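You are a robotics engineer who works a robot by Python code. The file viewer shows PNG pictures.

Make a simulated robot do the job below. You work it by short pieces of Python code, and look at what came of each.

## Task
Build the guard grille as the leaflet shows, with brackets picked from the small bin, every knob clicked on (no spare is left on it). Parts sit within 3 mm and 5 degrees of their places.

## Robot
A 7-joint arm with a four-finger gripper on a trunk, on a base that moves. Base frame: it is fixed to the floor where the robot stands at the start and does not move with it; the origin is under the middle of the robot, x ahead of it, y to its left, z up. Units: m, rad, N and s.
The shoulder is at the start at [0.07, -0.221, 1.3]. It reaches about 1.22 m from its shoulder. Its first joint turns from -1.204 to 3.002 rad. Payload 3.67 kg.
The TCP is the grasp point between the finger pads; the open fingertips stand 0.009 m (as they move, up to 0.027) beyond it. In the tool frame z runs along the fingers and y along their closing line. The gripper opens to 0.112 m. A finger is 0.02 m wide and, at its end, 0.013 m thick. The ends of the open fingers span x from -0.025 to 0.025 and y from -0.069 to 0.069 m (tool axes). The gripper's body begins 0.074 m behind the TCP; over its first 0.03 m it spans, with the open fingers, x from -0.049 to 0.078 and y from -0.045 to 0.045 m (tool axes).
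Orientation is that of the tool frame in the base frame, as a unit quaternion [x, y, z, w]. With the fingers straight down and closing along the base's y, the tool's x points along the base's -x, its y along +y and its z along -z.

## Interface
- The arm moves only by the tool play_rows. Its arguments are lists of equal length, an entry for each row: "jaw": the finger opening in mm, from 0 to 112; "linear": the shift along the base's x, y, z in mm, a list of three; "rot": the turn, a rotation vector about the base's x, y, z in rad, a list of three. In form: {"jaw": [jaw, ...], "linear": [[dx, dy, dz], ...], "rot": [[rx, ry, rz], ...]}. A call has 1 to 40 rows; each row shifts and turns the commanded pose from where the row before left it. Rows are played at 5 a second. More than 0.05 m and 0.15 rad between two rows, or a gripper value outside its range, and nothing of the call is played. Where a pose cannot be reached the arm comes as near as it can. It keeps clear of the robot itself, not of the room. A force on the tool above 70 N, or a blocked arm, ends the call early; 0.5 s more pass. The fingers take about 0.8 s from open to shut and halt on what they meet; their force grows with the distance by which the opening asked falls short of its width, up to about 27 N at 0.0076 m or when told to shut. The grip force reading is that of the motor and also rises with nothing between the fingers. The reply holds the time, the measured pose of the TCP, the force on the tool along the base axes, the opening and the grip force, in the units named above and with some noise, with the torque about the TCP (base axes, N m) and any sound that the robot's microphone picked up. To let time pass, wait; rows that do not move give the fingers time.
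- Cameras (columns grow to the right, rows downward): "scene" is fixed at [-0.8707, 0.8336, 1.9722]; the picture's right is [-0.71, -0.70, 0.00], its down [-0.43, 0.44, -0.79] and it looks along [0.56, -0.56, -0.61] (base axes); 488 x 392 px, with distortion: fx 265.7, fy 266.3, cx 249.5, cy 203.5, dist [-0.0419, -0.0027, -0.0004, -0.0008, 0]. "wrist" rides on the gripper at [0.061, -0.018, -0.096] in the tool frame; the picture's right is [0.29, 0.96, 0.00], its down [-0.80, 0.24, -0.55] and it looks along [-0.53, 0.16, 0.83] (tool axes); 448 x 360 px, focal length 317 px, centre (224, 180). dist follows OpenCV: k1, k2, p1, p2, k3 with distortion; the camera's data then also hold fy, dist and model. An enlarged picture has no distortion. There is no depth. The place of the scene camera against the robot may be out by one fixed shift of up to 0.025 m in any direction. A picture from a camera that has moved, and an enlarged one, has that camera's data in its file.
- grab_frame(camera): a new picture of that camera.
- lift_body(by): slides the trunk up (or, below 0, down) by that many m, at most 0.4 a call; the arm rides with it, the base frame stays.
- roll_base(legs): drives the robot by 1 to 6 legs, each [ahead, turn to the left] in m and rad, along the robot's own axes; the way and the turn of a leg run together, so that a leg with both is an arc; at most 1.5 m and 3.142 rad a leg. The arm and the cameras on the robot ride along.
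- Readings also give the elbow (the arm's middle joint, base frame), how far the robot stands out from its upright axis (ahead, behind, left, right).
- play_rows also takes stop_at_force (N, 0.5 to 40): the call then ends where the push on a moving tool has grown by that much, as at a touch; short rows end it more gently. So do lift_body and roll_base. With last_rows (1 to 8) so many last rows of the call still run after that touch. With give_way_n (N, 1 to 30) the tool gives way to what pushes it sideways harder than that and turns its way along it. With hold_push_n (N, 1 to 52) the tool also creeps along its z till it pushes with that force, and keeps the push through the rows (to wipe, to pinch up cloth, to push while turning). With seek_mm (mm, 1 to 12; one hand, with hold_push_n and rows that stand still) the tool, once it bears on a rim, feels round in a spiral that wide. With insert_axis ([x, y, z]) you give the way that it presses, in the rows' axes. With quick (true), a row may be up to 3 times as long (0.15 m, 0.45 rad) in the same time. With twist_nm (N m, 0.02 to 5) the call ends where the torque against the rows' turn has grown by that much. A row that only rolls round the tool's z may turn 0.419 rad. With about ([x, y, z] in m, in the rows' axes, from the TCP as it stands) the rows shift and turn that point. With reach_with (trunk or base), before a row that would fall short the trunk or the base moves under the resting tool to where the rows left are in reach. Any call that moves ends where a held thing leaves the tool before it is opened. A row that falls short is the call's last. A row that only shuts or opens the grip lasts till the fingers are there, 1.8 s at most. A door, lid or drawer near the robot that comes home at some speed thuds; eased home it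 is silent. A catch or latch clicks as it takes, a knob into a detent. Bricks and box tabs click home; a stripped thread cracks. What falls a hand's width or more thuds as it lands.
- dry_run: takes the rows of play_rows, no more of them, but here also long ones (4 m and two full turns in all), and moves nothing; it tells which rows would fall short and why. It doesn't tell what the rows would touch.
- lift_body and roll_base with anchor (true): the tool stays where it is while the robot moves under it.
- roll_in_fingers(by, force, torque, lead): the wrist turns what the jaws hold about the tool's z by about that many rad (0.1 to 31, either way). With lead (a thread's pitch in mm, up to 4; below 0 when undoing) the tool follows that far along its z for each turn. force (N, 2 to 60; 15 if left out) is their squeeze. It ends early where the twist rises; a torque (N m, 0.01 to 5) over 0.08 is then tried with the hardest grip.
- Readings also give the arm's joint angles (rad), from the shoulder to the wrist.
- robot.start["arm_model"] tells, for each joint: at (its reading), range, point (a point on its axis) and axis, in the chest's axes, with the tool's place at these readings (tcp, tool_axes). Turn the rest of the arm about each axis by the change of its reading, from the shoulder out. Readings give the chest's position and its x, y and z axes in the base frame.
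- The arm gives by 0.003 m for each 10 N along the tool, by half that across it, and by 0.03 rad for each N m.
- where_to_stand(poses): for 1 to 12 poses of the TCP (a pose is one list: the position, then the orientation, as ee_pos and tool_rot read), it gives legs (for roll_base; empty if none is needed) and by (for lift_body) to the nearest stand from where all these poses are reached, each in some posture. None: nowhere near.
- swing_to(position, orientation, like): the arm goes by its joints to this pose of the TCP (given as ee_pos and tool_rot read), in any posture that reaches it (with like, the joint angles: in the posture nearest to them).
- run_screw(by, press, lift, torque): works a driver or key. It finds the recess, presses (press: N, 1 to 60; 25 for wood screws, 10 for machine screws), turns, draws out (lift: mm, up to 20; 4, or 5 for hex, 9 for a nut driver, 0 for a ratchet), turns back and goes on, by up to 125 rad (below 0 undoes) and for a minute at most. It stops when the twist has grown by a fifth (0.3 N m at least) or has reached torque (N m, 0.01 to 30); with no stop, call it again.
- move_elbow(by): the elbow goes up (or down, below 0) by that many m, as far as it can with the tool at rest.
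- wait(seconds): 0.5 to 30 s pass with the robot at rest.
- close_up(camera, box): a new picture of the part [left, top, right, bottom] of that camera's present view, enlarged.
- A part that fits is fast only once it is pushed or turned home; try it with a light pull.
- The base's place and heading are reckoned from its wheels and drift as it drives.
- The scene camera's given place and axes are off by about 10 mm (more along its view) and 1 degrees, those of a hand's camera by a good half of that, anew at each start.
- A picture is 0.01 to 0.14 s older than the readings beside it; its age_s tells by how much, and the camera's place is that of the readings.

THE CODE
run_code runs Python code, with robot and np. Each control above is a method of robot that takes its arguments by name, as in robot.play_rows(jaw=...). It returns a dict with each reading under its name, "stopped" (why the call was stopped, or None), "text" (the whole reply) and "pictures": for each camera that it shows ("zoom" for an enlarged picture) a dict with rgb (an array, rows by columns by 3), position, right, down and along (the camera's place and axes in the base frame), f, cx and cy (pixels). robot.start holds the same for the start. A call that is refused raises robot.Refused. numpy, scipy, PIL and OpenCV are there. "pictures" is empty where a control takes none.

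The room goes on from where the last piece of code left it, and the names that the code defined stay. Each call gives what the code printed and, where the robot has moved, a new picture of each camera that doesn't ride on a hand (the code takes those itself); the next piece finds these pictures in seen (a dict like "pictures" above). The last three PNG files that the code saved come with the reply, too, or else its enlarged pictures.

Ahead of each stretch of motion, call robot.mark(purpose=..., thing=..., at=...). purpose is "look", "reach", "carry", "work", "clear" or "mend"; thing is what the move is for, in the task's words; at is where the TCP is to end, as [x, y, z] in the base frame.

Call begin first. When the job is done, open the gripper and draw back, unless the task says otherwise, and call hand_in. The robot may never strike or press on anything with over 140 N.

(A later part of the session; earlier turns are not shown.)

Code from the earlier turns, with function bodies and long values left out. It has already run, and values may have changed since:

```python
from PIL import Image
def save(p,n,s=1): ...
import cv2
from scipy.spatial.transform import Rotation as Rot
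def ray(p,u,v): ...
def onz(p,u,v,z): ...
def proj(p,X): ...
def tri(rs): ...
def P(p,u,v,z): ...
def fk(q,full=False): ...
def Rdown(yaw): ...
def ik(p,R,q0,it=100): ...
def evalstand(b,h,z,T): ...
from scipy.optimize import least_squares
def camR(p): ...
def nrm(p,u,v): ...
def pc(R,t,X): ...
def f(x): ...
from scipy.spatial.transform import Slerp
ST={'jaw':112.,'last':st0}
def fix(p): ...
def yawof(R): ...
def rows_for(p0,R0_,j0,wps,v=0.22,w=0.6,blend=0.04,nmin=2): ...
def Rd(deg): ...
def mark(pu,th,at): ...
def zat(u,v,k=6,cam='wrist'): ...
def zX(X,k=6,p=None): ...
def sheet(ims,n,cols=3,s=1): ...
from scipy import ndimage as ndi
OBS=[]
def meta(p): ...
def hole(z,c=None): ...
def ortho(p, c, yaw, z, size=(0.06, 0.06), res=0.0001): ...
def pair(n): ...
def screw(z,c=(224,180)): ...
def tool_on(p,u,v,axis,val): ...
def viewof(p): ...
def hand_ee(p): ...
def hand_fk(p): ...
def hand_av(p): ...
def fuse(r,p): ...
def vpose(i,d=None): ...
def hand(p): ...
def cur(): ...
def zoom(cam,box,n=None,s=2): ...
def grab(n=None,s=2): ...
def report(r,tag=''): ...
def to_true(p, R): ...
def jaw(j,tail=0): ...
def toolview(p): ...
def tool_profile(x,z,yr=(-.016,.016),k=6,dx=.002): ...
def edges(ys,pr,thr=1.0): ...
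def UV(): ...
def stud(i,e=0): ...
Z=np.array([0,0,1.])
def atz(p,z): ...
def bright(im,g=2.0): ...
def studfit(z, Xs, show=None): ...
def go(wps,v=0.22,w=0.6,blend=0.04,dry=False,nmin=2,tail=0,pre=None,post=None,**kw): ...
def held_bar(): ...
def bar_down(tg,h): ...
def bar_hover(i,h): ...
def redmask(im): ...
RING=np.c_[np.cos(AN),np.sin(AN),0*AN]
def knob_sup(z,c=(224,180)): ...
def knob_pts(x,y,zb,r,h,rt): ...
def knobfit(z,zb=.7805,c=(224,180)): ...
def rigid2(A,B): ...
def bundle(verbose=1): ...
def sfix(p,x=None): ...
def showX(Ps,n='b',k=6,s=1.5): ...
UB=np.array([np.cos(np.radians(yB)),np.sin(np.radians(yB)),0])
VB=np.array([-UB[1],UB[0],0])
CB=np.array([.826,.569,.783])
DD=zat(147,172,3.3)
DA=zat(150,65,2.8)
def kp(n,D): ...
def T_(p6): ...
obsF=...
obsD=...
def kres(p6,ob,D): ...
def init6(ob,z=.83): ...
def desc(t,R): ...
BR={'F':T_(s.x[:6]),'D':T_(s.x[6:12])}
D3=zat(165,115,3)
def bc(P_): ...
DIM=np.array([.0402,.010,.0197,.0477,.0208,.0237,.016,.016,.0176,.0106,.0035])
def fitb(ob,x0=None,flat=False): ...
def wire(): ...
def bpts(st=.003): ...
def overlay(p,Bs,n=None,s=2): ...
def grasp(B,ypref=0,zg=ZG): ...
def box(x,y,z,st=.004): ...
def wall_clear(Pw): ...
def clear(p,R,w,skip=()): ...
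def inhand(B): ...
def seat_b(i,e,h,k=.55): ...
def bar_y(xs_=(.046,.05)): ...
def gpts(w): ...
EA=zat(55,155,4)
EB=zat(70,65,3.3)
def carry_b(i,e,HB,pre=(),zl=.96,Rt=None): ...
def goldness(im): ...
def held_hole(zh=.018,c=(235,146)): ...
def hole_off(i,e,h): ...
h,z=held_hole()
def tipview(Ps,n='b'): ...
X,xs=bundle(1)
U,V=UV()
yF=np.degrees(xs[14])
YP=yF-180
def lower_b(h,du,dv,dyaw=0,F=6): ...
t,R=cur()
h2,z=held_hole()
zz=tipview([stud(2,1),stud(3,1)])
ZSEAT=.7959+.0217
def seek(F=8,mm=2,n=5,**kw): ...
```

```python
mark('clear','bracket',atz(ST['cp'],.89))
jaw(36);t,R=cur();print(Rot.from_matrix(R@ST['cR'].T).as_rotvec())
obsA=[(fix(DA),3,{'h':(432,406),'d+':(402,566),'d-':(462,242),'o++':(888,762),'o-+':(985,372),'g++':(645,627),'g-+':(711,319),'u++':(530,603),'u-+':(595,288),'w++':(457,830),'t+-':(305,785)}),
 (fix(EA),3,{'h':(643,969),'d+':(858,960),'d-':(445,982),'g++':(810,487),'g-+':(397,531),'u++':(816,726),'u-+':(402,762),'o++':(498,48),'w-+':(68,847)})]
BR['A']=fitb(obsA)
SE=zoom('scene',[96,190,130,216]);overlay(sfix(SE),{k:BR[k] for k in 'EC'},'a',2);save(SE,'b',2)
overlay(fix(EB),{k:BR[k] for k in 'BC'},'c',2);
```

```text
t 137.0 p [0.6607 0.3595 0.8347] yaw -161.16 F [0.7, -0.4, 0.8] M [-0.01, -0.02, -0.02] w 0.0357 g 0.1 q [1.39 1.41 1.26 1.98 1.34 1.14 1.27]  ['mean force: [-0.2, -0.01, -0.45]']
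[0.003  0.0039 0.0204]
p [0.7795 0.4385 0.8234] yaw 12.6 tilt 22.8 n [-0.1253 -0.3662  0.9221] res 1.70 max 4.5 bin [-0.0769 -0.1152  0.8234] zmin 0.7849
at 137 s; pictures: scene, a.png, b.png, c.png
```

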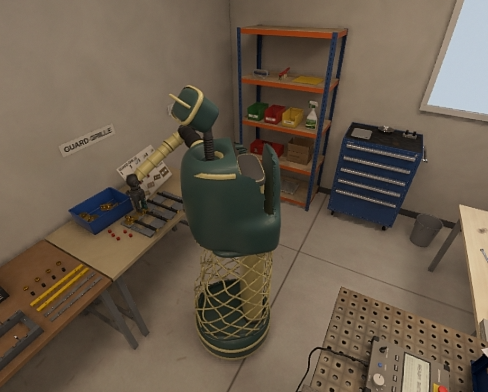

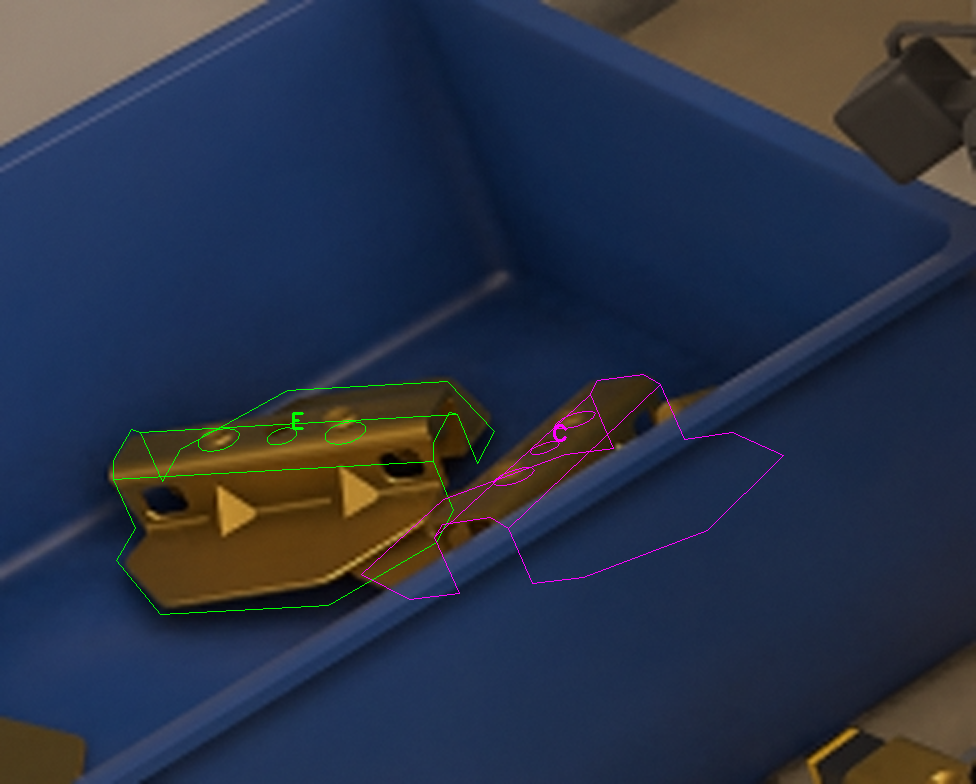

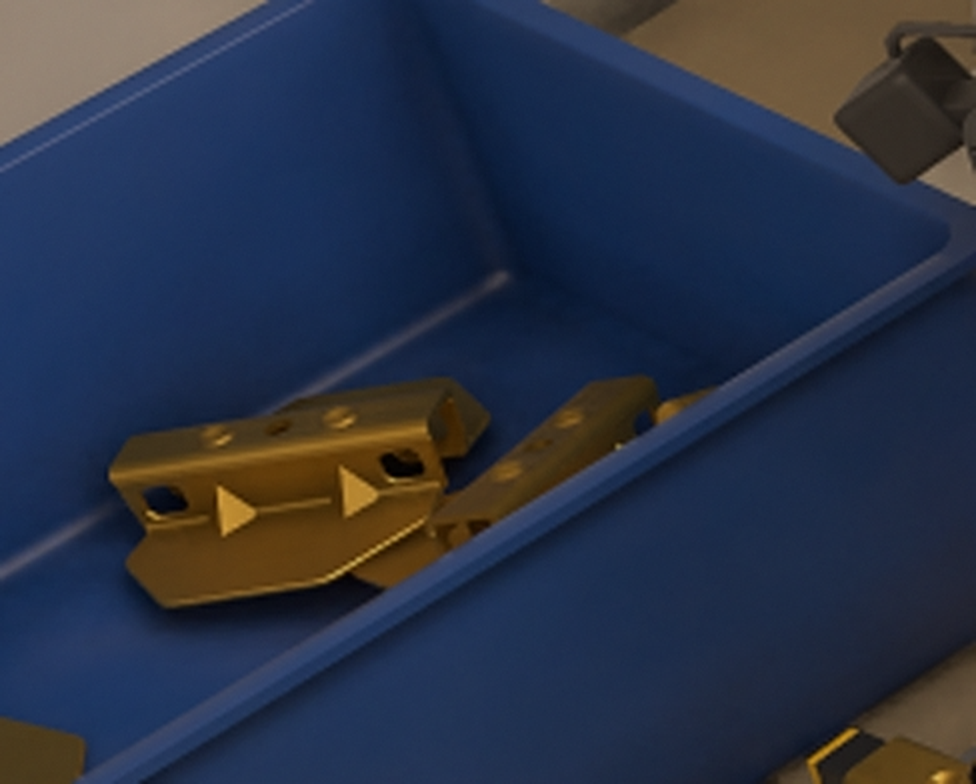

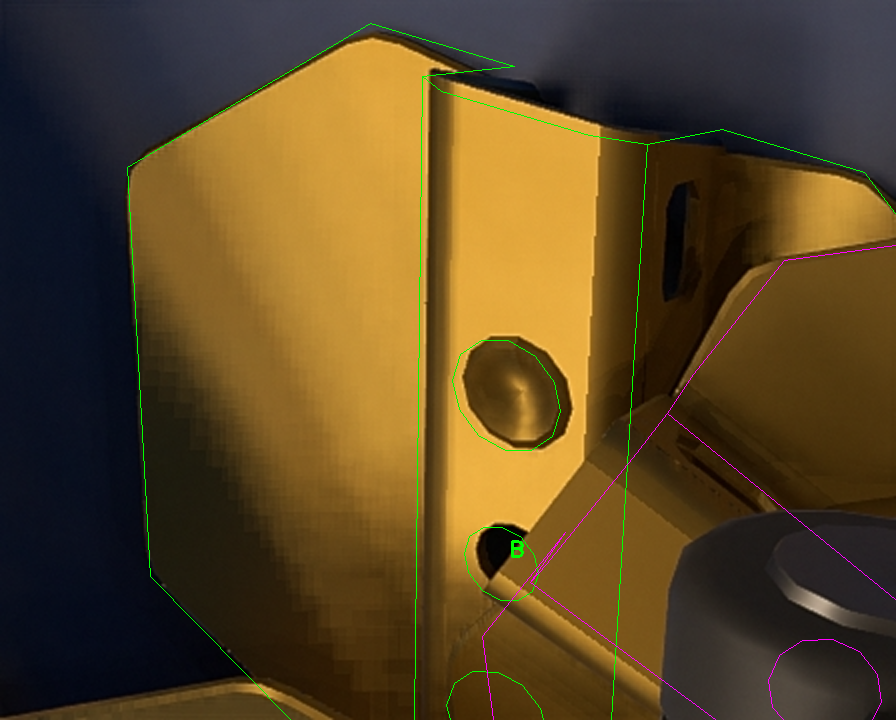

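```python
t,R=cur();ST['cR']=Rd(yawof(R)-.1);ST['cp']=t+[0,-.0007,0]
obsE=[(fix(DD),3,{'o-+':(1047,368),'o++':(1192,648),'w++':(955,918),'t+-':(820,965)}),(sfix(SE),2,{'h':(280,427),'d+':(217,436),'d-':(340,417),'g++':(224,537),'u++':(218,486),'g-+':(347,517),'u-+':(341,466),'o++':(163,607),'o-+':(327,581),'w++':(110,477)})]
def x6(B): return np.r_[B[0],Rot.from_matrix(B[1]).as_rotvec()]
BR['E']=fitb(obsE,x6(BR['E']))
ZG=.0182
gp,gR=grasp(BR['E'],-150,ZG)
for w_ in(30,34):
    for dx in(0,-.003,-.006): print(w_,dx,clear(gp+gR[:,0]*dx,gR,w_,'E'))
```

```text
p [0.9132 0.5221 0.8085] yaw 51.1 tilt 4.0 n [ 0.062  -0.0329  0.9975] res 0.65 max 1.5 bin [ 0.0731 -0.0668  0.8085] zmin 0.7846
30 0 ('finger-wall 0 body-wall 10', {})
30 -0.003 ('finger-wall 0 body-wall 10', {})
30 -0.006 ('finger-wall 2 body-wall 10', {})
34 0 ('finger-wall 0 body-wall 10', {})
34 -0.003 ('finger-wall 0 body-wall 10', {})
34 -0.006 ('finger-wall 1 body-wall 10', {})
at 137 s; pictures: none, as the robot has not moved
```

```python
def wall_clear(Pw):
    q=np.c_[(Pw-CB)@UB-.002,(Pw-CB)@VB];k=np.clip((Pw[:,2]-.783)/.103,0,1)*.004
    d=np.maximum(np.abs(q[:,0])-.114-k,np.abs(q[:,1])-.153-k);up=Pw[:,2]-.887
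    lat=np.where(d<0,-d,np.maximum(d-.009,0));return np.where((up<0)&(d>0)&(d<.03),-np.minimum(d,-up),np.hypot(lat,np.maximum(up,0))).min()
def adj(B,ypref,roll=0,pitch=0,dx=0,zg=None):
    p,R=grasp(B,ypref,ZG if zg is None else zg);R2=R@Rot.from_euler('xy',[roll,pitch],degrees=True).as_matrix()
    c=B[0]-B[1][:,2]*.005+R[:,0]*dx;return c-R2[:,2]*((ZG if zg is None else zg)+.005),R2
for ro in(-4,0,4):
  for dx in(0,-.004,-.007):
    p,R=adj(BR['E'],-150,ro,0,dx);print(ro,dx,R[:,2],clear(p,R,30,'E'))
```

```text
-4 0 [-0.0077 -0.0109 -0.9999] ('finger-wall 2 body-wall 13', {})
-4 -0.004 [-0.0077 -0.0109 -0.9999] ('finger-wall 6 body-wall 13', {})
-4 -0.007 [-0.0077 -0.0109 -0.9999] ('finger-wall 8 body-wall 13', {})
0 0 [-0.062   0.0329 -0.9975] ('finger-wall -0 body-wall 10', {})
0 -0.004 [-0.062   0.0329 -0.9975] ('finger-wall 3 body-wall 10', {})
0 -0.007 [-0.062   0.0329 -0.9975] ('finger-wall 5 body-wall 10', {})
4 0 [-0.116   0.0765 -0.9903] ('finger-wall -3 body-wall 6', {})
4 -0.004 [-0.116   0.0765 -0.9903] ('finger-wall -0 body-wall 6', {})
4 -0.007 [-0.116   0.0765 -0.9903] ('finger-wall 2 body-wall 6', {})
at 137 s; pictures: none, as the robot has not moved
```

```python
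gp,gR=adj(BR['E'],-150,-3,0,-.004)
def reach_b(gp,gR,w=34,off=(0,0,0),hi=.045,wfar=None):
    n_=-gR[:,2];off=np.array(off,float);mark('reach','bracket',gp)
    Rm=Slerp([0,1],Rot.from_matrix([ST['cR'],gR]));p0=ST['cp'];p1=gp+off+n_*.11;d=(p1-p0)*[1,1,0];d/=np.linalg.norm(d)
    return go([(atz(p0,.885),ST['cR'],40),(atz(p0+d*.02,.955),Rm(.15).as_matrix(),40),(atz(p1-d*.03,.96),Rm(.92).as_matrix(),w+2),(gp+off+n_*.08,gR,w),(gp+off*.7+n_*hi,gR,w)],v=.2,w=.72)
r=reach_b(gp,gR,34,-UB*.006)
W=grab();overlay(fix(W),{k:BR[k] for k in 'EC'},'a',3);
```

```text
t 140.6 p [0.9111 0.52   0.8676] yaw -128.89 F [0.1, 0.0, -0.3] M [0.01, -0.01, -0.01] w 0.0335 g 0.1 q [1.44 1.01 1.35 1.13 1.67 1.25 0.19]  
   err mm [ 3.4  1.9 -4.1] mrad [-0.4  6.  -0.6]
at 141 s; pictures: scene, a.png
```

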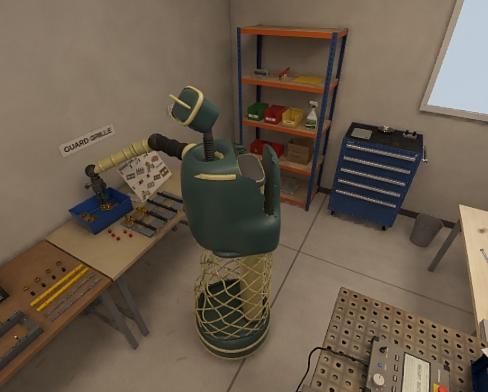

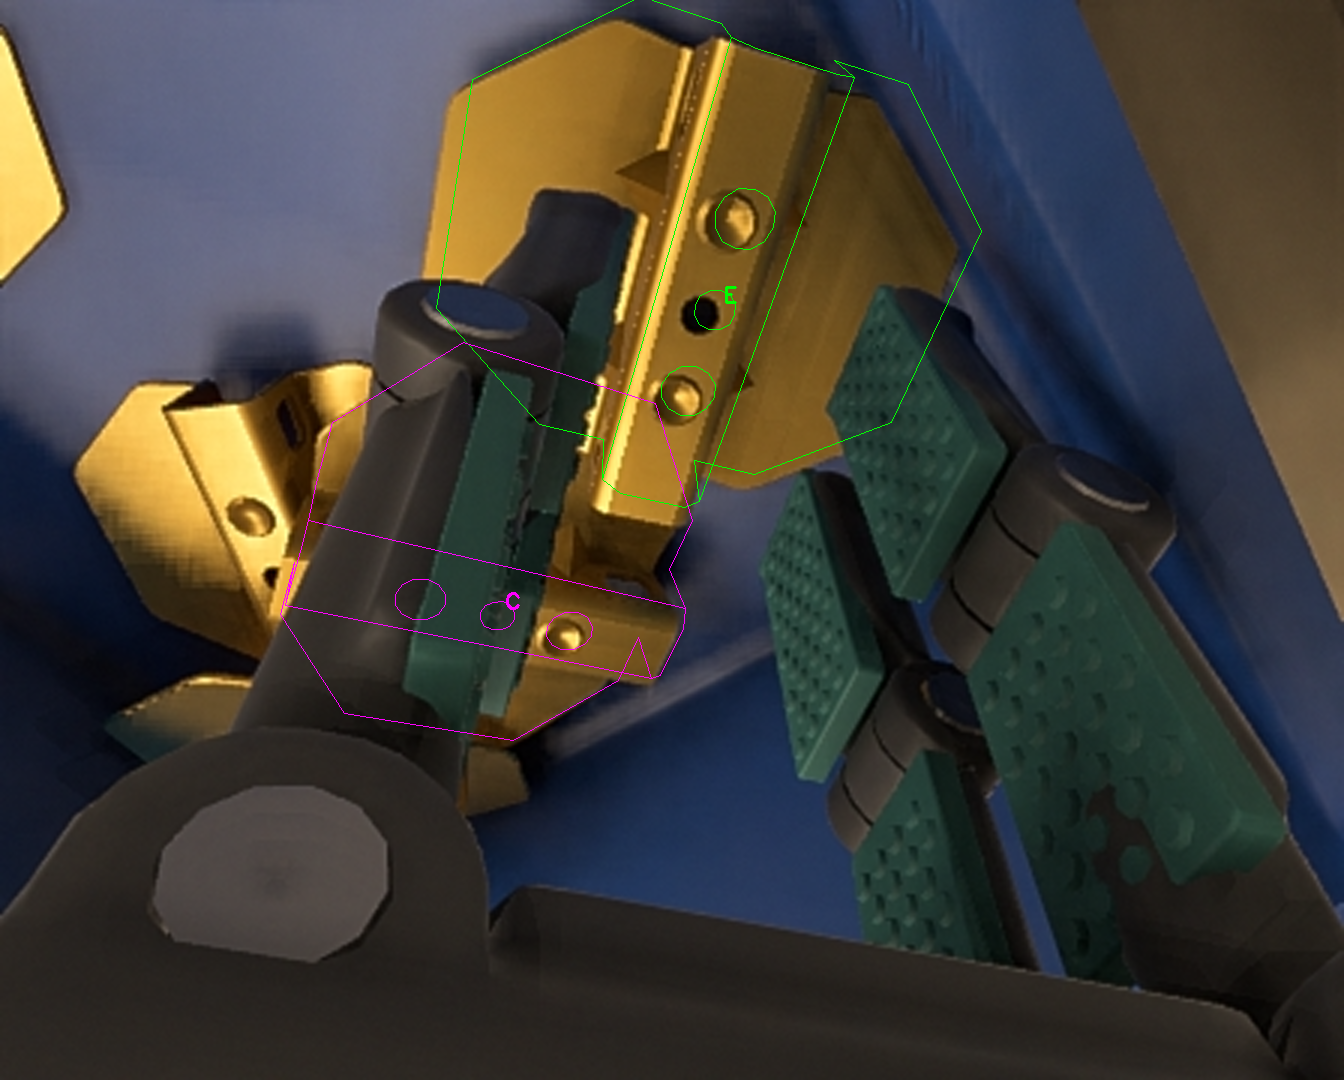

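```python
ZE=zat(232,90,1.9);save(ZE,'a',3)
print(ST['last']['ee_pos'],cur()[0],ST['cp'])
```

```text
[0.9123, 0.5203, 0.867] [0.9111 0.52   0.8676] [0.9077 0.5181 0.8718]
at 141 s; pictures: a.png
```

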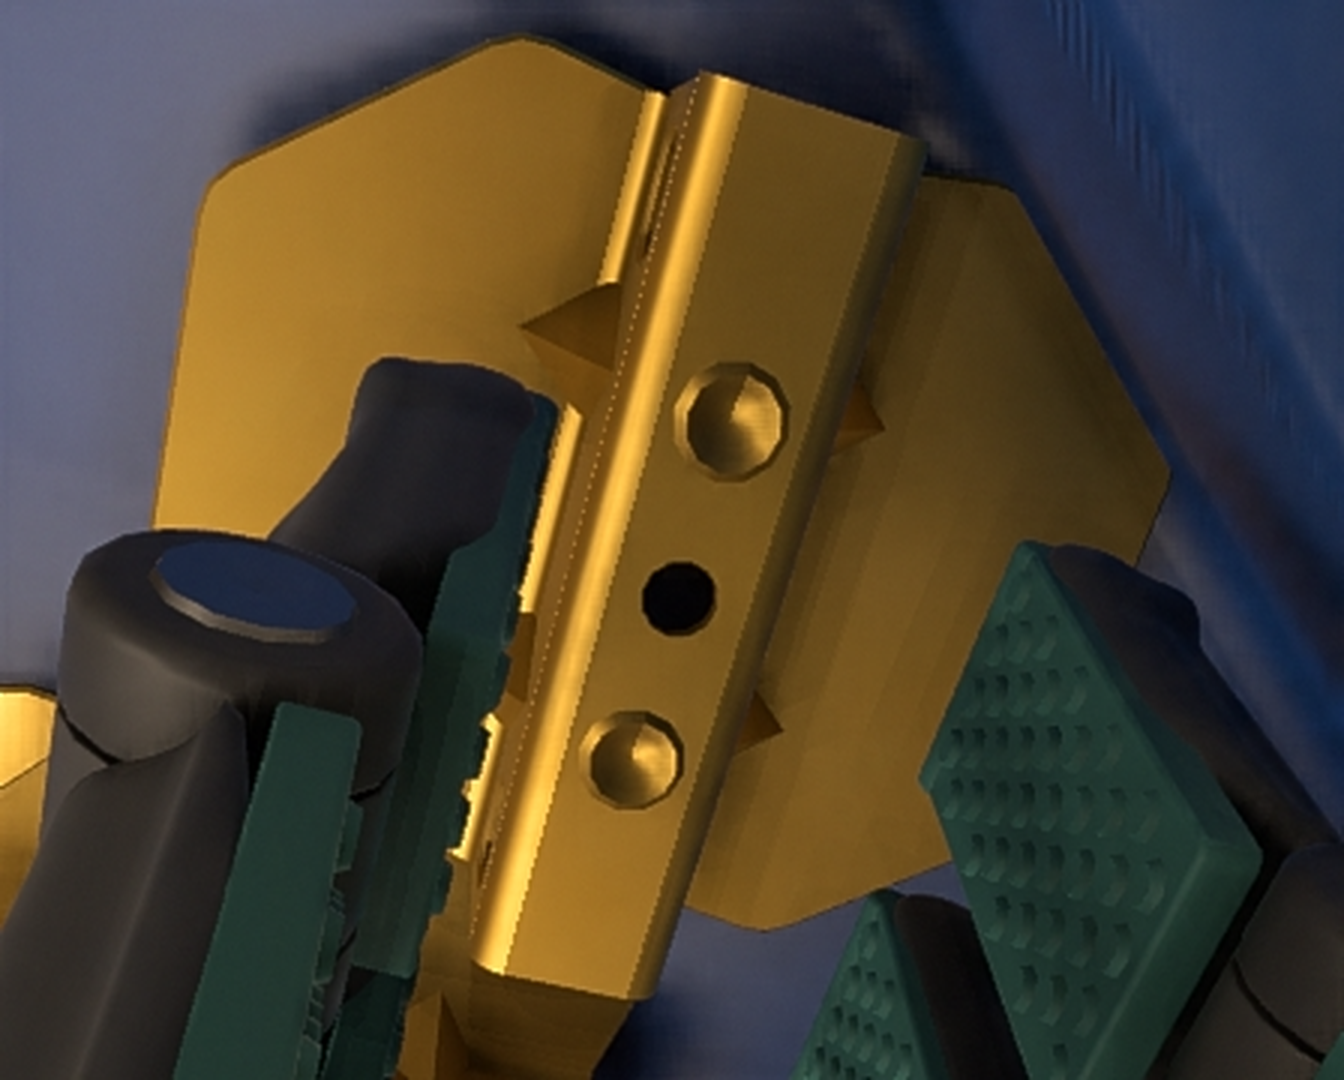

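```python
def kp(n,D):
    L,w,H,W,a,b,d,g,gy,gz,r=D[:11];Lc=D[11] if len(D)>11 else L
    if n=='h': return np.zeros(3)
    sx=1 if n[1]=='+' else -1;sy=(1 if n[2]=='+' else -1) if len(n)>2 else 0
    return np.array({'d':[sx*d,0,0],'o':[sx*a,sy*W,-H],'c':[sx*Lc,sy*b,-H],'g':[sx*g,sy*gy,-H],'u':[sx*g,sy*w,-H+gz],'w':[sx*L,sy*w,-r],'t':[sx*L,sy*(w-r*.3),-r*.3]}[n[0]],float)
oE=[(fix(ZE),3,{'h':(679,598),'d+':(732,421),'d-':(632,759),'o++':(205,183),'c++':(522,35),'o+-':(1172,470),'c+-':(1012,188),'c--':(764,932),'g++':(520,326),'g+-':(887,428),'g--':(783,731),'w++':(701,72),'w-+':(472,958)})]
sets=[obsF,obsD,obsA,oE+obsE[1:]];init=[init6(obsF),init6(obsD),x6(BR['A']),x6(BR['E'])]
s=least_squares(lambda x:np.r_[np.concatenate([kres(x[6*i:6*i+6],o,x[24:]) for i,o in enumerate(sets)]),(x[24]-.04)/.00005,(x[30]-.016)/.00005],np.r_[np.concatenate(init),DIM,.0385],x_scale=1e-2,loss='soft_l1')
DIM=s.x[24:];print(np.round(DIM*1000,1),s.fun.std())
def wire():
    L,w,H,W,a,b,d,g,gy,gz,r,Lc=DIM;S=[]
    for sy in(1,-1):
        S.append([[-L+.003,sy*w,-H],[-Lc,sy*b,-H],[-a,sy*W,-H],[a,sy*W,-H],[Lc,sy*b,-H],[L-.003,sy*w,-H]]);S.append([[-L,sy*w,-r],[L,sy*w,-r]])
    for sx in(1,-1):
        S.append([[sx*L,w,-r],[sx*L,w-1*r,0],[sx*L,-w+r,0],[sx*L,-w,-r]]);S.append(np.r_[RING[::6],RING[:1]]*.005+[sx*d,0,0])
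    S.append(np.r_[RING[::6],RING[:1]]*.0035);return [np.array(x,float) for x in S]
BR['A']=fitb(obsA,x6(BR['A']));fitb(oE,x6(BR['E']));BR['E']=fitb(oE+obsE[1:],x6(BR['E']))
for ro in(-4,-2,0):
  for dx in(0,-.004):
    p,R=adj(BR['E'],-150,ro,0,dx);print(ro,dx,p,R[:,2],clear(p,R,30,'E'))
print('far wall here',[bc(onz(fix(W),a/3,b/3,.886))[:2] for a,b in[(1083,0),(1344,565),(985,0)]])
```

```text
[40.2  9.9 19.2 47.9 20.7 23.7 16.  16.  18.1 10.6  3.5 39.3] 0.9995893925242177
p [0.7795 0.4386 0.8233] yaw 12.6 tilt 22.2 n [-0.1259 -0.3557  0.9261] res 1.29 max 4.4 bin [-0.0769 -0.1152  0.8233] zmin 0.7858
p [0.9108 0.5229 0.8101] yaw 52.0 tilt 8.6 n [0.1435 0.0403 0.9888] res 1.43 max 4.1 bin [ 0.071  -0.0654  0.8101] zmin 0.7835
p [0.9109 0.523  0.8104] yaw 52.0 tilt 8.5 n [0.1431 0.04   0.9889] res 1.14 max 4.1 bin [ 0.0711 -0.0653  0.8104] zmin 0.7838
-4 0 [0.9122 0.5247 0.8284] [-0.0885 -0.0833 -0.9926] ('finger-wall -2 body-wall 6', {})
-4 -0.004 [0.9097 0.5216 0.8289] [-0.0885 -0.0833 -0.9926] ('finger-wall 1 body-wall 6', {})
-2 0 [0.9128 0.5242 0.8284] [-0.1158 -0.0617 -0.9913] ('finger-wall -4 body-wall 7', {})
-2 -0.004 [0.9104 0.5211 0.8289] [-0.1158 -0.0617 -0.9913] ('finger-wall -1 body-wall 7', {})
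0 0 [0.9135 0.5237 0.8284] [-0.1431 -0.04   -0.9889] ('finger-wall -5 body-wall 8', {})
0 -0.004 [0.911  0.5206 0.8288] [-0.1431 -0.04   -0.9889] ('finger-wall -2 body-wall 8', {})
far wall here [array([ 0.1247, -0.0381]), array([ 0.1257, -0.1015]), array([ 0.119 , -0.0339])]
at 141 s; pictures: none, as the robot has not moved
```

```python
for ro,pi,dx in[(-5,0,-.008),(-4,0,-.01),(-4,3,-.006),(-4,-3,-.006),(-5,3,-.008),(-3,3,-.008)]:
    p,R=adj(BR['E'],-150,ro,pi,dx);print(ro,pi,dx,p,R[:,2],clear(p,R,30,'E'))
```

```text
-5 0 -0.008 [0.907  0.5187 0.8294] [-0.0747 -0.0941 -0.9928] ('finger-wall 5 body-wall 7', {})
-4 0 -0.01 [0.9061 0.5169 0.8296] [-0.0885 -0.0833 -0.9926] ('finger-wall 6 body-wall 7', {})
-4 3 -0.006 [0.9078 0.5191 0.8293] [-0.0563 -0.0424 -0.9975] ('finger-wall 6 body-wall 11', {})
-4 -3 -0.006 [0.9093 0.5209 0.829 ] [-0.1202 -0.1241 -0.985 ] ('finger-wall -1 body-wall 2', {})
-5 3 -0.008 [0.9062 0.5177 0.8295] [-0.0426 -0.0533 -0.9977] ('finger-wall 9 body-wall 11', {})
-3 3 -0.008 [0.9069 0.5172 0.8295] [-0.07   -0.0316 -0.997 ] ('finger-wall 7 body-wall 11', {})
at 141 s; pictures: none, as the robot has not moved
```

```python
ST['cp']=ST['cp']+np.array([.002,.001,-.003])
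gp,gR=adj(BR['E'],-150,-4,0,-.009);n_=-gR[:,2]
r=go([(gp+n_*.025,gR,31),(gp,gR,30)],v=.06,blend=.01)
print(inhand(BR['E'])[0],clear(*cur(),30,'E'))
jaw(0)
HB=inhand(BR['E']);print(HB[0],Rot.from_matrix(HB[1]).as_euler('xyz',degrees=True))
HZ=zat(238,100,1.8);overlay(toolview(HZ),{'E':(HB[0]*[1,0,1],np.diag([1.,-1,-1]))},'a',3);
```

```text
t 142.3 p [0.9048 0.5188 0.8275] yaw -127.91 F [0.3, 0.3, -0.2] M [0.0, 0.03, 0.0] w 0.0309 g 0.1 q [1.37 0.94 1.36 1.02 1.7  1.31 0.13]  
   err mm [-1.9  1.2 -2. ] mrad [1.9 0.1 2.3]
[0.009  0.0026 0.0161] ('finger-wall 6 body-wall 5', {})
 t 142.8 p [0.9046 0.5202 0.8288] yaw -127.94 F [0.5, 0.5, 1.1] M [0.02, 0.07, -0.06] w 0.02 g 26.9 q [1.37 0.94 1.37 1.02 1.7  1.32 0.13]  ['mean force: [-0.07, -0.1, 0.35]']
[0.0082 0.0036 0.0175] [-176.109    -0.012     0.1093]
at 143 s; pictures: scene, a.png
```

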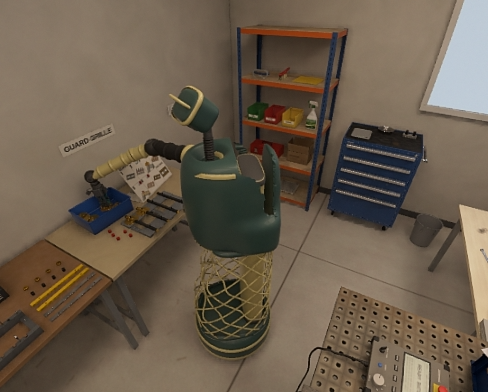

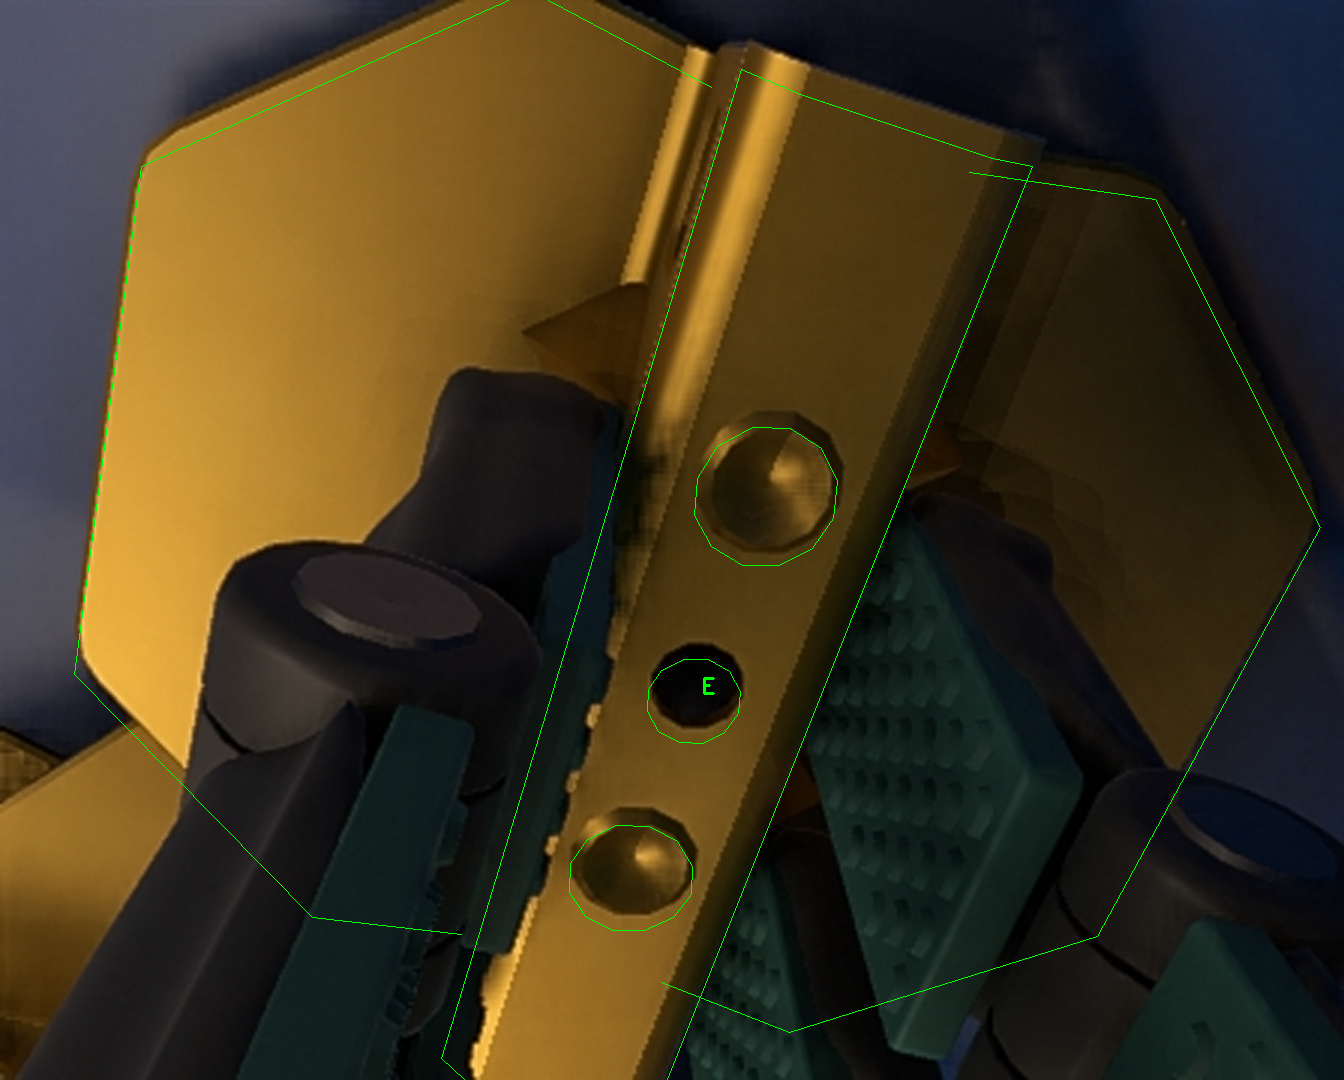

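```python
del BR['E'];RB0=np.diag([1.,-1,-1]);HB=(np.array([.0095,-.0002,.0175]),RB0)
def held_fit(HB,n='a',it=3):
    z=zat(236,128,1.45);p=toolview(z);g=goldness(z['rgb']);L,w,H,Wd,a,b,d,gg,gy,gz,r,Lc=DIM;t,R=HB
    segs=[([-a+.004,Wd,-H],[a-.003,Wd,-H],[0,1,0]),([a+.002,Wd-.0026,-H],[Lc-.002,b+.0026,-H],[.8,.6,0]),([a+.002,-Wd+.0026,-H],[Lc-.002,-b-.0026,-H],[.8,-.6,0]),([a-.008,-Wd,-H],[a-.003,-Wd,-H],[0,-1,0]),([-L,-.005,0],[-L,.003,0],[-1,0,0]),([L,-.004,-.001],[L,.006,-.001],[1,0,0])]
    P_=[];N_=[]
    for A_,B_,N in segs:
        for s_ in np.linspace(0,1,8): P_.append(np.array(A_)*(1-s_)+np.array(B_)*s_);N_.append(N)
    for an in np.linspace(0,2*np.pi,16,endpoint=False):
        c_=np.array([np.cos(an),np.sin(an),0]);P_.append(c_*.0035+([0,0,-.002] if c_@[.9,.4,0]<-.15 else [0,0,0]));N_.append(-c_)
    P_=np.array(P_);N_=np.array(N_,float);x=np.r_[t,0,0,0];ss=np.linspace(-1,1,81)
    for k,rg in enumerate((.003,.0015,.001)[:it]):
        Rx=Rot.from_rotvec(x[3:]).as_matrix()@R;Q=P_[:,None]+N_[:,None]*ss[None,:,None]*rg;uv=proj(p,Q.reshape(-1,3)@Rx.T+x[:3]).reshape(len(P_),-1,2).astype(np.float32)
        pr=cv2.remap(g,uv[...,0]-.5,uv[...,1]-.5,cv2.INTER_LINEAR,borderMode=cv2.BORDER_REPLICATE);gr=-np.gradient(ndi.gaussian_filter1d(pr,2,axis=1),axis=1);j=gr.argmax(1)
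        okk=(pr[:,:10].mean(1)-pr[:,-10:].mean(1)>.12)&(j>2)&(j<78);tgt=uv[np.arange(len(P_)),j]
        Tn=np.cross(N_,[0,0,1.]);tn=proj(p,(P_+Tn*.001)@Rx.T+x[:3])-proj(p,P_@Rx.T+x[:3]);nn=np.c_[-tn[:,1],tn[:,0]];nn/=np.linalg.norm(nn,axis=1)[:,None]
        f=lambda x:np.r_[(((proj(p,P_@(Rot.from_rotvec(x[3:]).as_matrix()@R).T+x[:3])-tgt)*nn).sum(1))[okk],x[3]/.01,x[5]/.005,(x[1]+.0002)/.0004]
        s=least_squares(f,x,x_scale=1e-2,loss='cauchy',f_scale=1.);x=s.x
    out=(x[:3],Rot.from_rotvec(x[3:]).as_matrix()@R);print('held',np.round(x[:3]*1000,2),'roll,pitch,yaw',np.round(Rot.from_matrix(out[1]@RB0.T).as_euler('xyz',degrees=True),2),'n',okk.sum(),'med',np.round(np.median(np.abs(s.fun)),2))
    if n: overlay(p,{'':out},n,2.5)
    return out
def bar_off(h):
    t,R=cur();o=[]
    for x in(.0445+h[0],-.08,-.10):
        if x>.053: continue
        e=edges(*tool_profile(x,(t[2]+(R@[x,0,0])[2])-.8109,k=4,dx=.001),1.5);o.append((round(x,3),[(float(a),b) for a,b in e if 5.5<abs(a)<10]))
    print(o)
def carry_b(i,e,HB,pre=(),zl=.96,Rt=None):
    Rt=Rd(YP) if Rt is None else Rt
    hw=Rt@HB[0];tg=stud(i,e)-atz(hw,0)-V*.0005-U*.0003
    mark('carry','bracket',atz(tg,ZSEAT-hw[2]))
    wps=list(pre) if len(pre) else [(ST['cp']+Z*.05,ST['cR'],0)]
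    p0,R0_=wps[-1][:2];Rm=Slerp([0,1],Rot.from_matrix([R0_,Rt]))
    d=np.linalg.norm((tg-p0)[:2]);a=.07/d
    wps+=[(atz(p0,zl),Rm(.12).as_matrix(),0),(atz(tg+(p0-tg)*min(a,.3),zl),Rm(.88).as_matrix(),0),(atz(tg,.90),Rt,0),(atz(tg,.839-hw[2]),Rt,0)]
    return go(wps,v=.2,w=.7,blend=.035,tail=2)
r=carry_b(3,1,HB,pre=[(ST['cp']+Z*.02-UB*.003,ST['cR'],0),(ST['cp']+Z*.06-UB*.015,ST['cR'],0)])
HB=held_fit(HB);h=HB[0];d,c=hole_off(3,1,h);bar_off(h);W=grab('c');zz=tipview([stud(4,1)])
```

```text
t 146.6 p [0.6842 0.2575 0.8571] yaw -162.46 F [1.0, 0.2, -1.2] M [-0.01, -0.01, 0.02] w 0.02 g 26.8 q [1.48 1.62 1.19 2.04 1.35 1.15 1.13]  ['mean force: [0.34, -0.17, -1.68]']
   err mm [0.1 1.4 0.6] mrad [-1.3  1.7 -2.5]
held [10.34  0.27 15.99] roll,pitch,yaw [ 1.48 -0.34  0.1 ] n 56 med 0.34
true off U,V 1.0 0.3  cmd off 0.5 -1.0 yaw -0.14
[(-0.08, [(-8.95, 2.2), (-8.6, -3.0), (7.35, -4.6), (7.95, 6.1)]), (-0.1, [(-8.7, -3.5), (-8.4, 7.8), (-6.85, -6.2), (-6.15, 2.8), (7.45, -4.1), (8.25, -4.1)])]
914.0 360.6
at 147 s; pictures: scene, a.png, c.png, b.png
```

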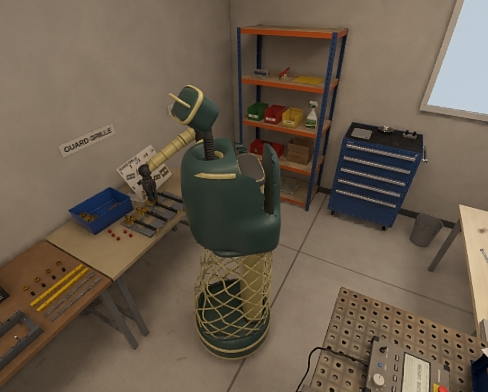

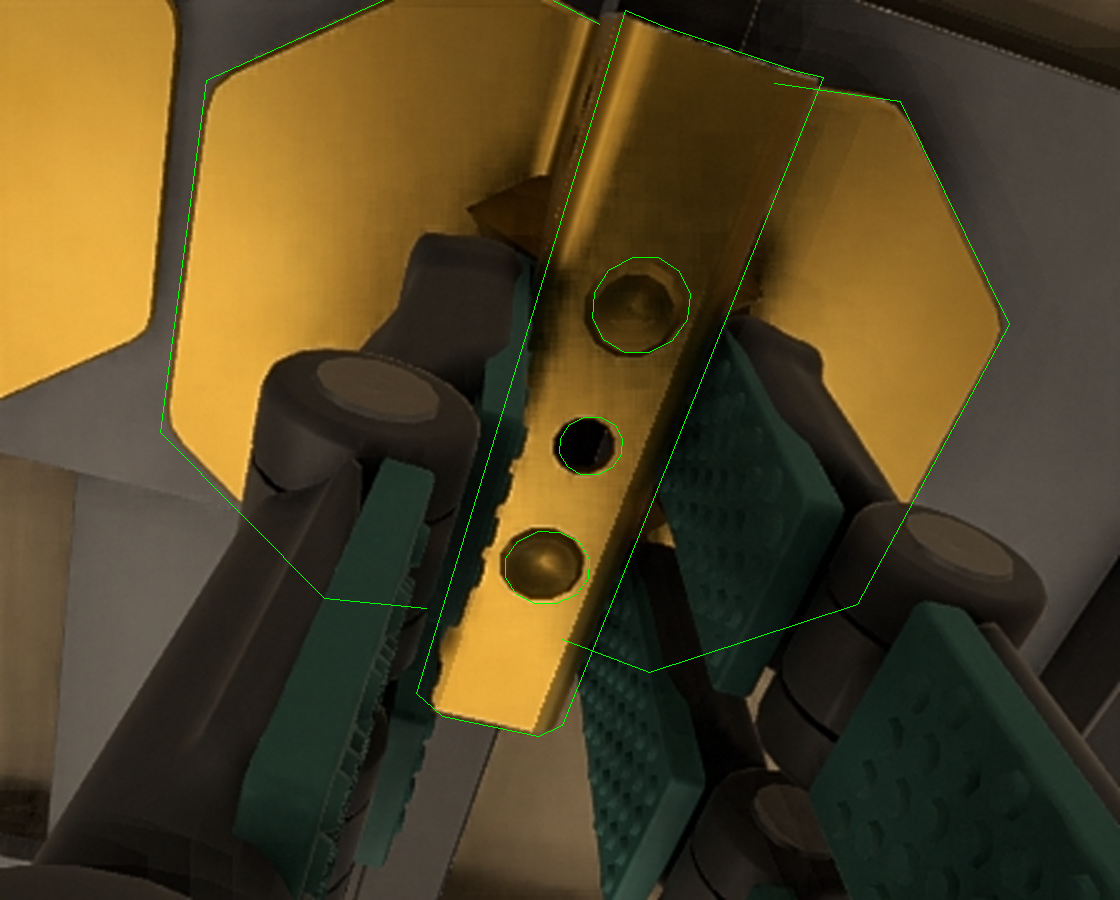

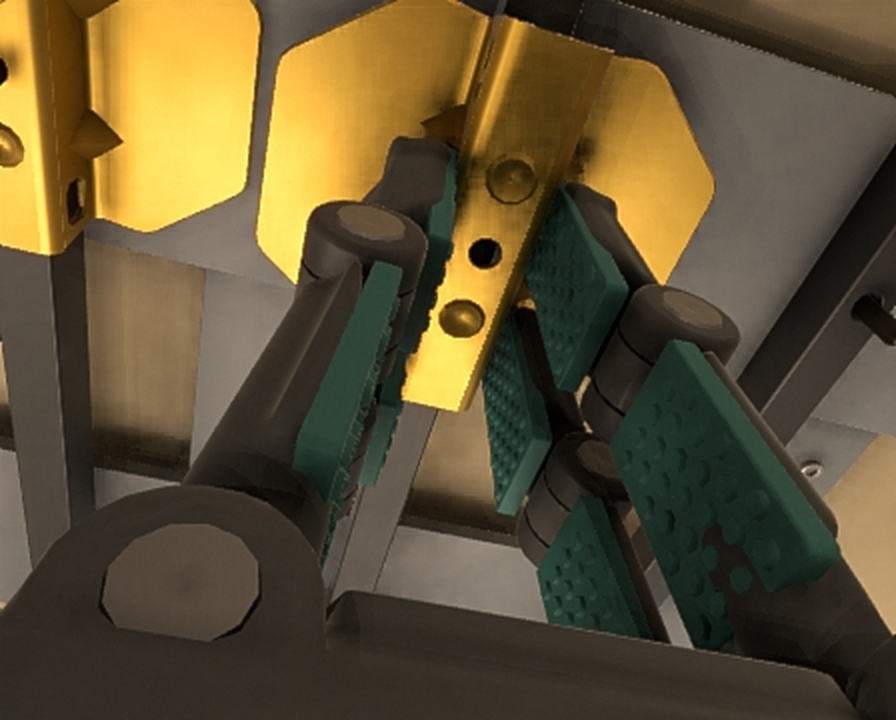

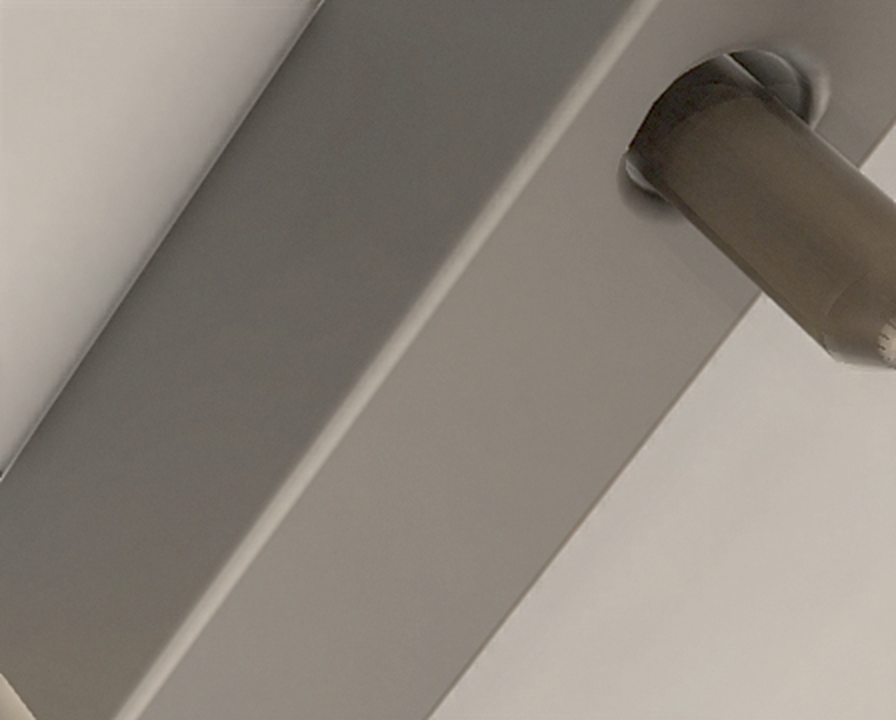

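```python
h=np.array([.0096,-.0002,.0173])
def lower_b(h,du,dv,dyaw=0,F=10):
    a=ST['cp']+U*du/1000+V*dv/1000;Rn=Rot.from_euler('z',dyaw,degrees=True).as_matrix()@ST['cR'];zs=ZSEAT-(Rn@h)[2]
    r=go([(a-Z*.001,Rn,0),(atz(a,zs-.0035),Rn,0)],v=.02,blend=.0005,stop_at_force=F);print('seat expected',round(zs,4),'got',round(cur()[0][2],4));return cur()[0][2]<zs+.003
ok=lower_b(h,0,-.6,.1);W=grab('a');hole_off(3,1,h);bar_off(h)
```

```text
t 149.3 p [0.6844 0.2564 0.8342] yaw -162.50 F [2.2, 1.2, -0.4] M [0.02, -0.01, -0.01] w 0.02 g 26.8 q [1.47 1.6  1.16 2.01 1.34 1.11 1.14] STOP stopped in row 9: the force on the tool changed by as much as was asked; the commanded pose now lies on the row's line, as far along as the tool got ["stopped in row 9: the force on the tool changed by as much as was asked; the commanded pose now lies on the row's line, as far along as the tool got"]
   err mm [0.1 0.9 2.8] mrad [-3.9  6.6 -5. ]
seat expected 0.8349 got 0.8342
true off U,V 0.1 -0.3  cmd off -0.2 -1.1 yaw -0.19
[(-0.08, [(-9.2, 3.7), (-7.35, -5.9), (-6.65, 2.7), (6.95, -3.8), (7.45, 2.8)]), (-0.1, [(-9.1, 5.7), (-7.3, -4.4), (-6.6, 3.1), (7.0, -4.1), (7.7, -6.2)])]
at 149 s; pictures: scene, a.png
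```

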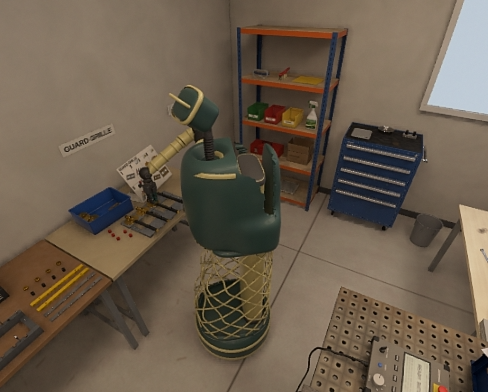

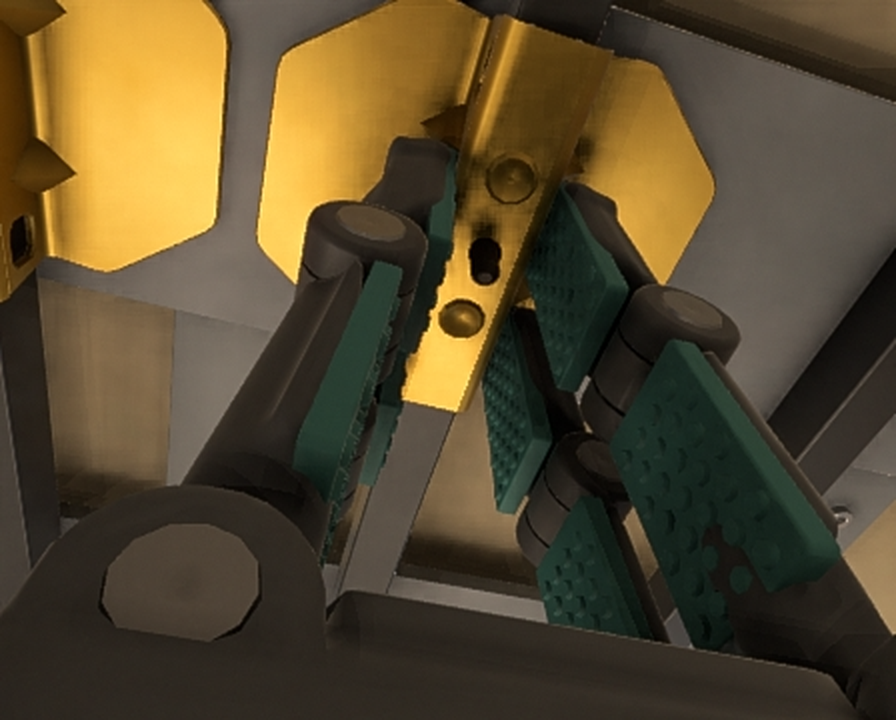

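```python
BR['B']=fitb([(fix(D3),3,{'h':(775,416),'d+':(880,514),'o++':(1217,195),'c++':(1180,458),'g++':(1002,349),'w++':(1097,588),'t+-':(985,708)}),(fix(EB),2,{'d+':(517,392),'h':(513,559),'o++':(127,168),'o-+':(152,580),'c++':(370,35)})],x6(BR['B']))
BR['C']=fitb([(fix(D3),3,{'h':(434,684),'d+':(561,668),'d-':(310,698),'g++':(547,432),'g-+':(298,470),'u++':(551,548),'u-+':(299,580),'w++':(742,547),'w-+':(97,634),'t--':(165,773),'c++':(720,351),'c-+':(103,455),'c+-':(870,708)}),(sfix(SE),2,{'d+':(510,470),'d-':(570,418),'h':(541,444)})],x6(BR['C']))
for yp in(133,-47):
  for dx in(0,.004,-.004,.008,-.008):
    p,R=adj(BR['C'],yp,0,0,dx);print(yp,dx,p,clear(p,R,30,'C'))
for ro,pi,dx in[(0,0,0),(10,0,0),(15,0,0),(-10,0,0),(-15,0,0),(-15,5,-.005),(15,5,-.005),(15,-5,-.005),(-15,-5,-.005)]:
    p,R=adj(BR['A'],-168,ro,pi,dx);print('A',ro,pi,dx,R[:,2],clear(p,R,30,'A'))
# top view of the heap
def topview(keys,n):
    im=np.full((720,960,3),40,np.uint8);f=lambda P_:np.round(np.c_[480-((P_-CB)@VB)*2800,360-((P_-CB)@UB)*2800]).astype(np.int32)
    cv2.rectangle(im,(480-440,360-333),(480+440,360+322),(80,80,255),2)
    for i,k in enumerate(sorted(keys,key=lambda k:BR[k][0][2])):
        t,R=BR[k];col=[(0,255,0),(255,0,255),(0,255,255),(255,80,80),(255,255,255),(255,255,0),(120,160,255)][i%7]
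        for w_ in wire(): cv2.polylines(im,[f(w_@R.T+t)],False,col,1)
        cv2.putText(im,k,tuple(f(t[None])[0].tolist()),0,.7,col,2)
        for nme in('o++','o+-','o-+','o--'):
            q=R@kp(nme,DIM)+t;cv2.putText(im,'%d'%((q[2]-.783)*1000),tuple(f(q[None])[0].tolist()),0,.45,col,1)
    Image.fromarray(im).save(n+'.png')
topview(BR.keys(),'a')
```

```text
p [0.8042 0.4993 0.8055] yaw 74.8 tilt 0.8 n [-0.0107 -0.0093  0.9999] res 0.48 max 1.6 bin [-0.0382 -0.0623  0.8055] zmin 0.7850
p [0.8468 0.4795 0.8168] yaw 133.3 tilt 15.0 n [ 0.2572 -0.0309  0.9659] res 0.63 max 1.5 bin [-0.0016 -0.0919  0.8168] zmin 0.7857
133 0 [0.8515 0.4789 0.8344] ('finger-wall 17 body-wall 0', {'A': 1})
133 0.004 [0.8542 0.476  0.8336] ('finger-wall 14 body-wall -1', {'A': 1})
133 -0.004 [0.8488 0.4817 0.8352] ('finger-wall 21 body-wall 2', {'A': 1})
133 0.008 [0.8568 0.4732 0.8328] ('finger-wall 10 body-wall -2', {'A': 1})
133 -0.008 [0.8461 0.4846 0.836 ] ('finger-wall 24 body-wall 4', {'A': 0})
-47 0 [0.8515 0.4789 0.8344] ('finger-wall 17 body-wall 13', {'A': 1})
-47 0.004 [0.8488 0.4817 0.8352] ('finger-wall 21 body-wall 15', {'A': 1})
-47 -0.004 [0.8542 0.476  0.8336] ('finger-wall 14 body-wall 11', {'A': 1})
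-47 0.008 [0.8461 0.4846 0.836 ] ('finger-wall 24 body-wall 17', {'A': 0})
-47 -0.008 [0.8568 0.4732 0.8328] ('finger-wall 10 body-wall 9', {'A': 1})
A 0 0 0 [ 0.1259  0.3557 -0.9261] ('finger-wall -14 body-wall -3', {})
A 10 0 0 [ 0.0767  0.5083 -0.8578] ('finger-wall -24 body-wall -9', {})
A 15 0 0 [ 0.0511  0.5791 -0.8137] ('finger-wall -30 body-wall -13', {})
A -10 0 0 [ 0.1713  0.1922 -0.9663] ('finger-wall -3 body-wall 13', {})
A -15 0 0 [ 0.1921  0.108  -0.9754] ('finger-wall -2 body-wall 17', {'C': 11})
A -15 5 -0.005 [ 0.272   0.1246 -0.9542] ('finger-wall -12 body-wall 15', {})
A 15 5 -0.005 [ 0.1309  0.5957 -0.7925] ('finger-wall -30 body-wall -17', {})
A 15 -5 -0.005 [-0.0297  0.5599 -0.8281] ('finger-wall -28 body-wall -6', {})
A -15 -5 -0.005 [ 0.1114  0.0888 -0.9898] ('finger-wall -0 body-wall 20', {'C': 9})
at 149 s; pictures: a.png
```

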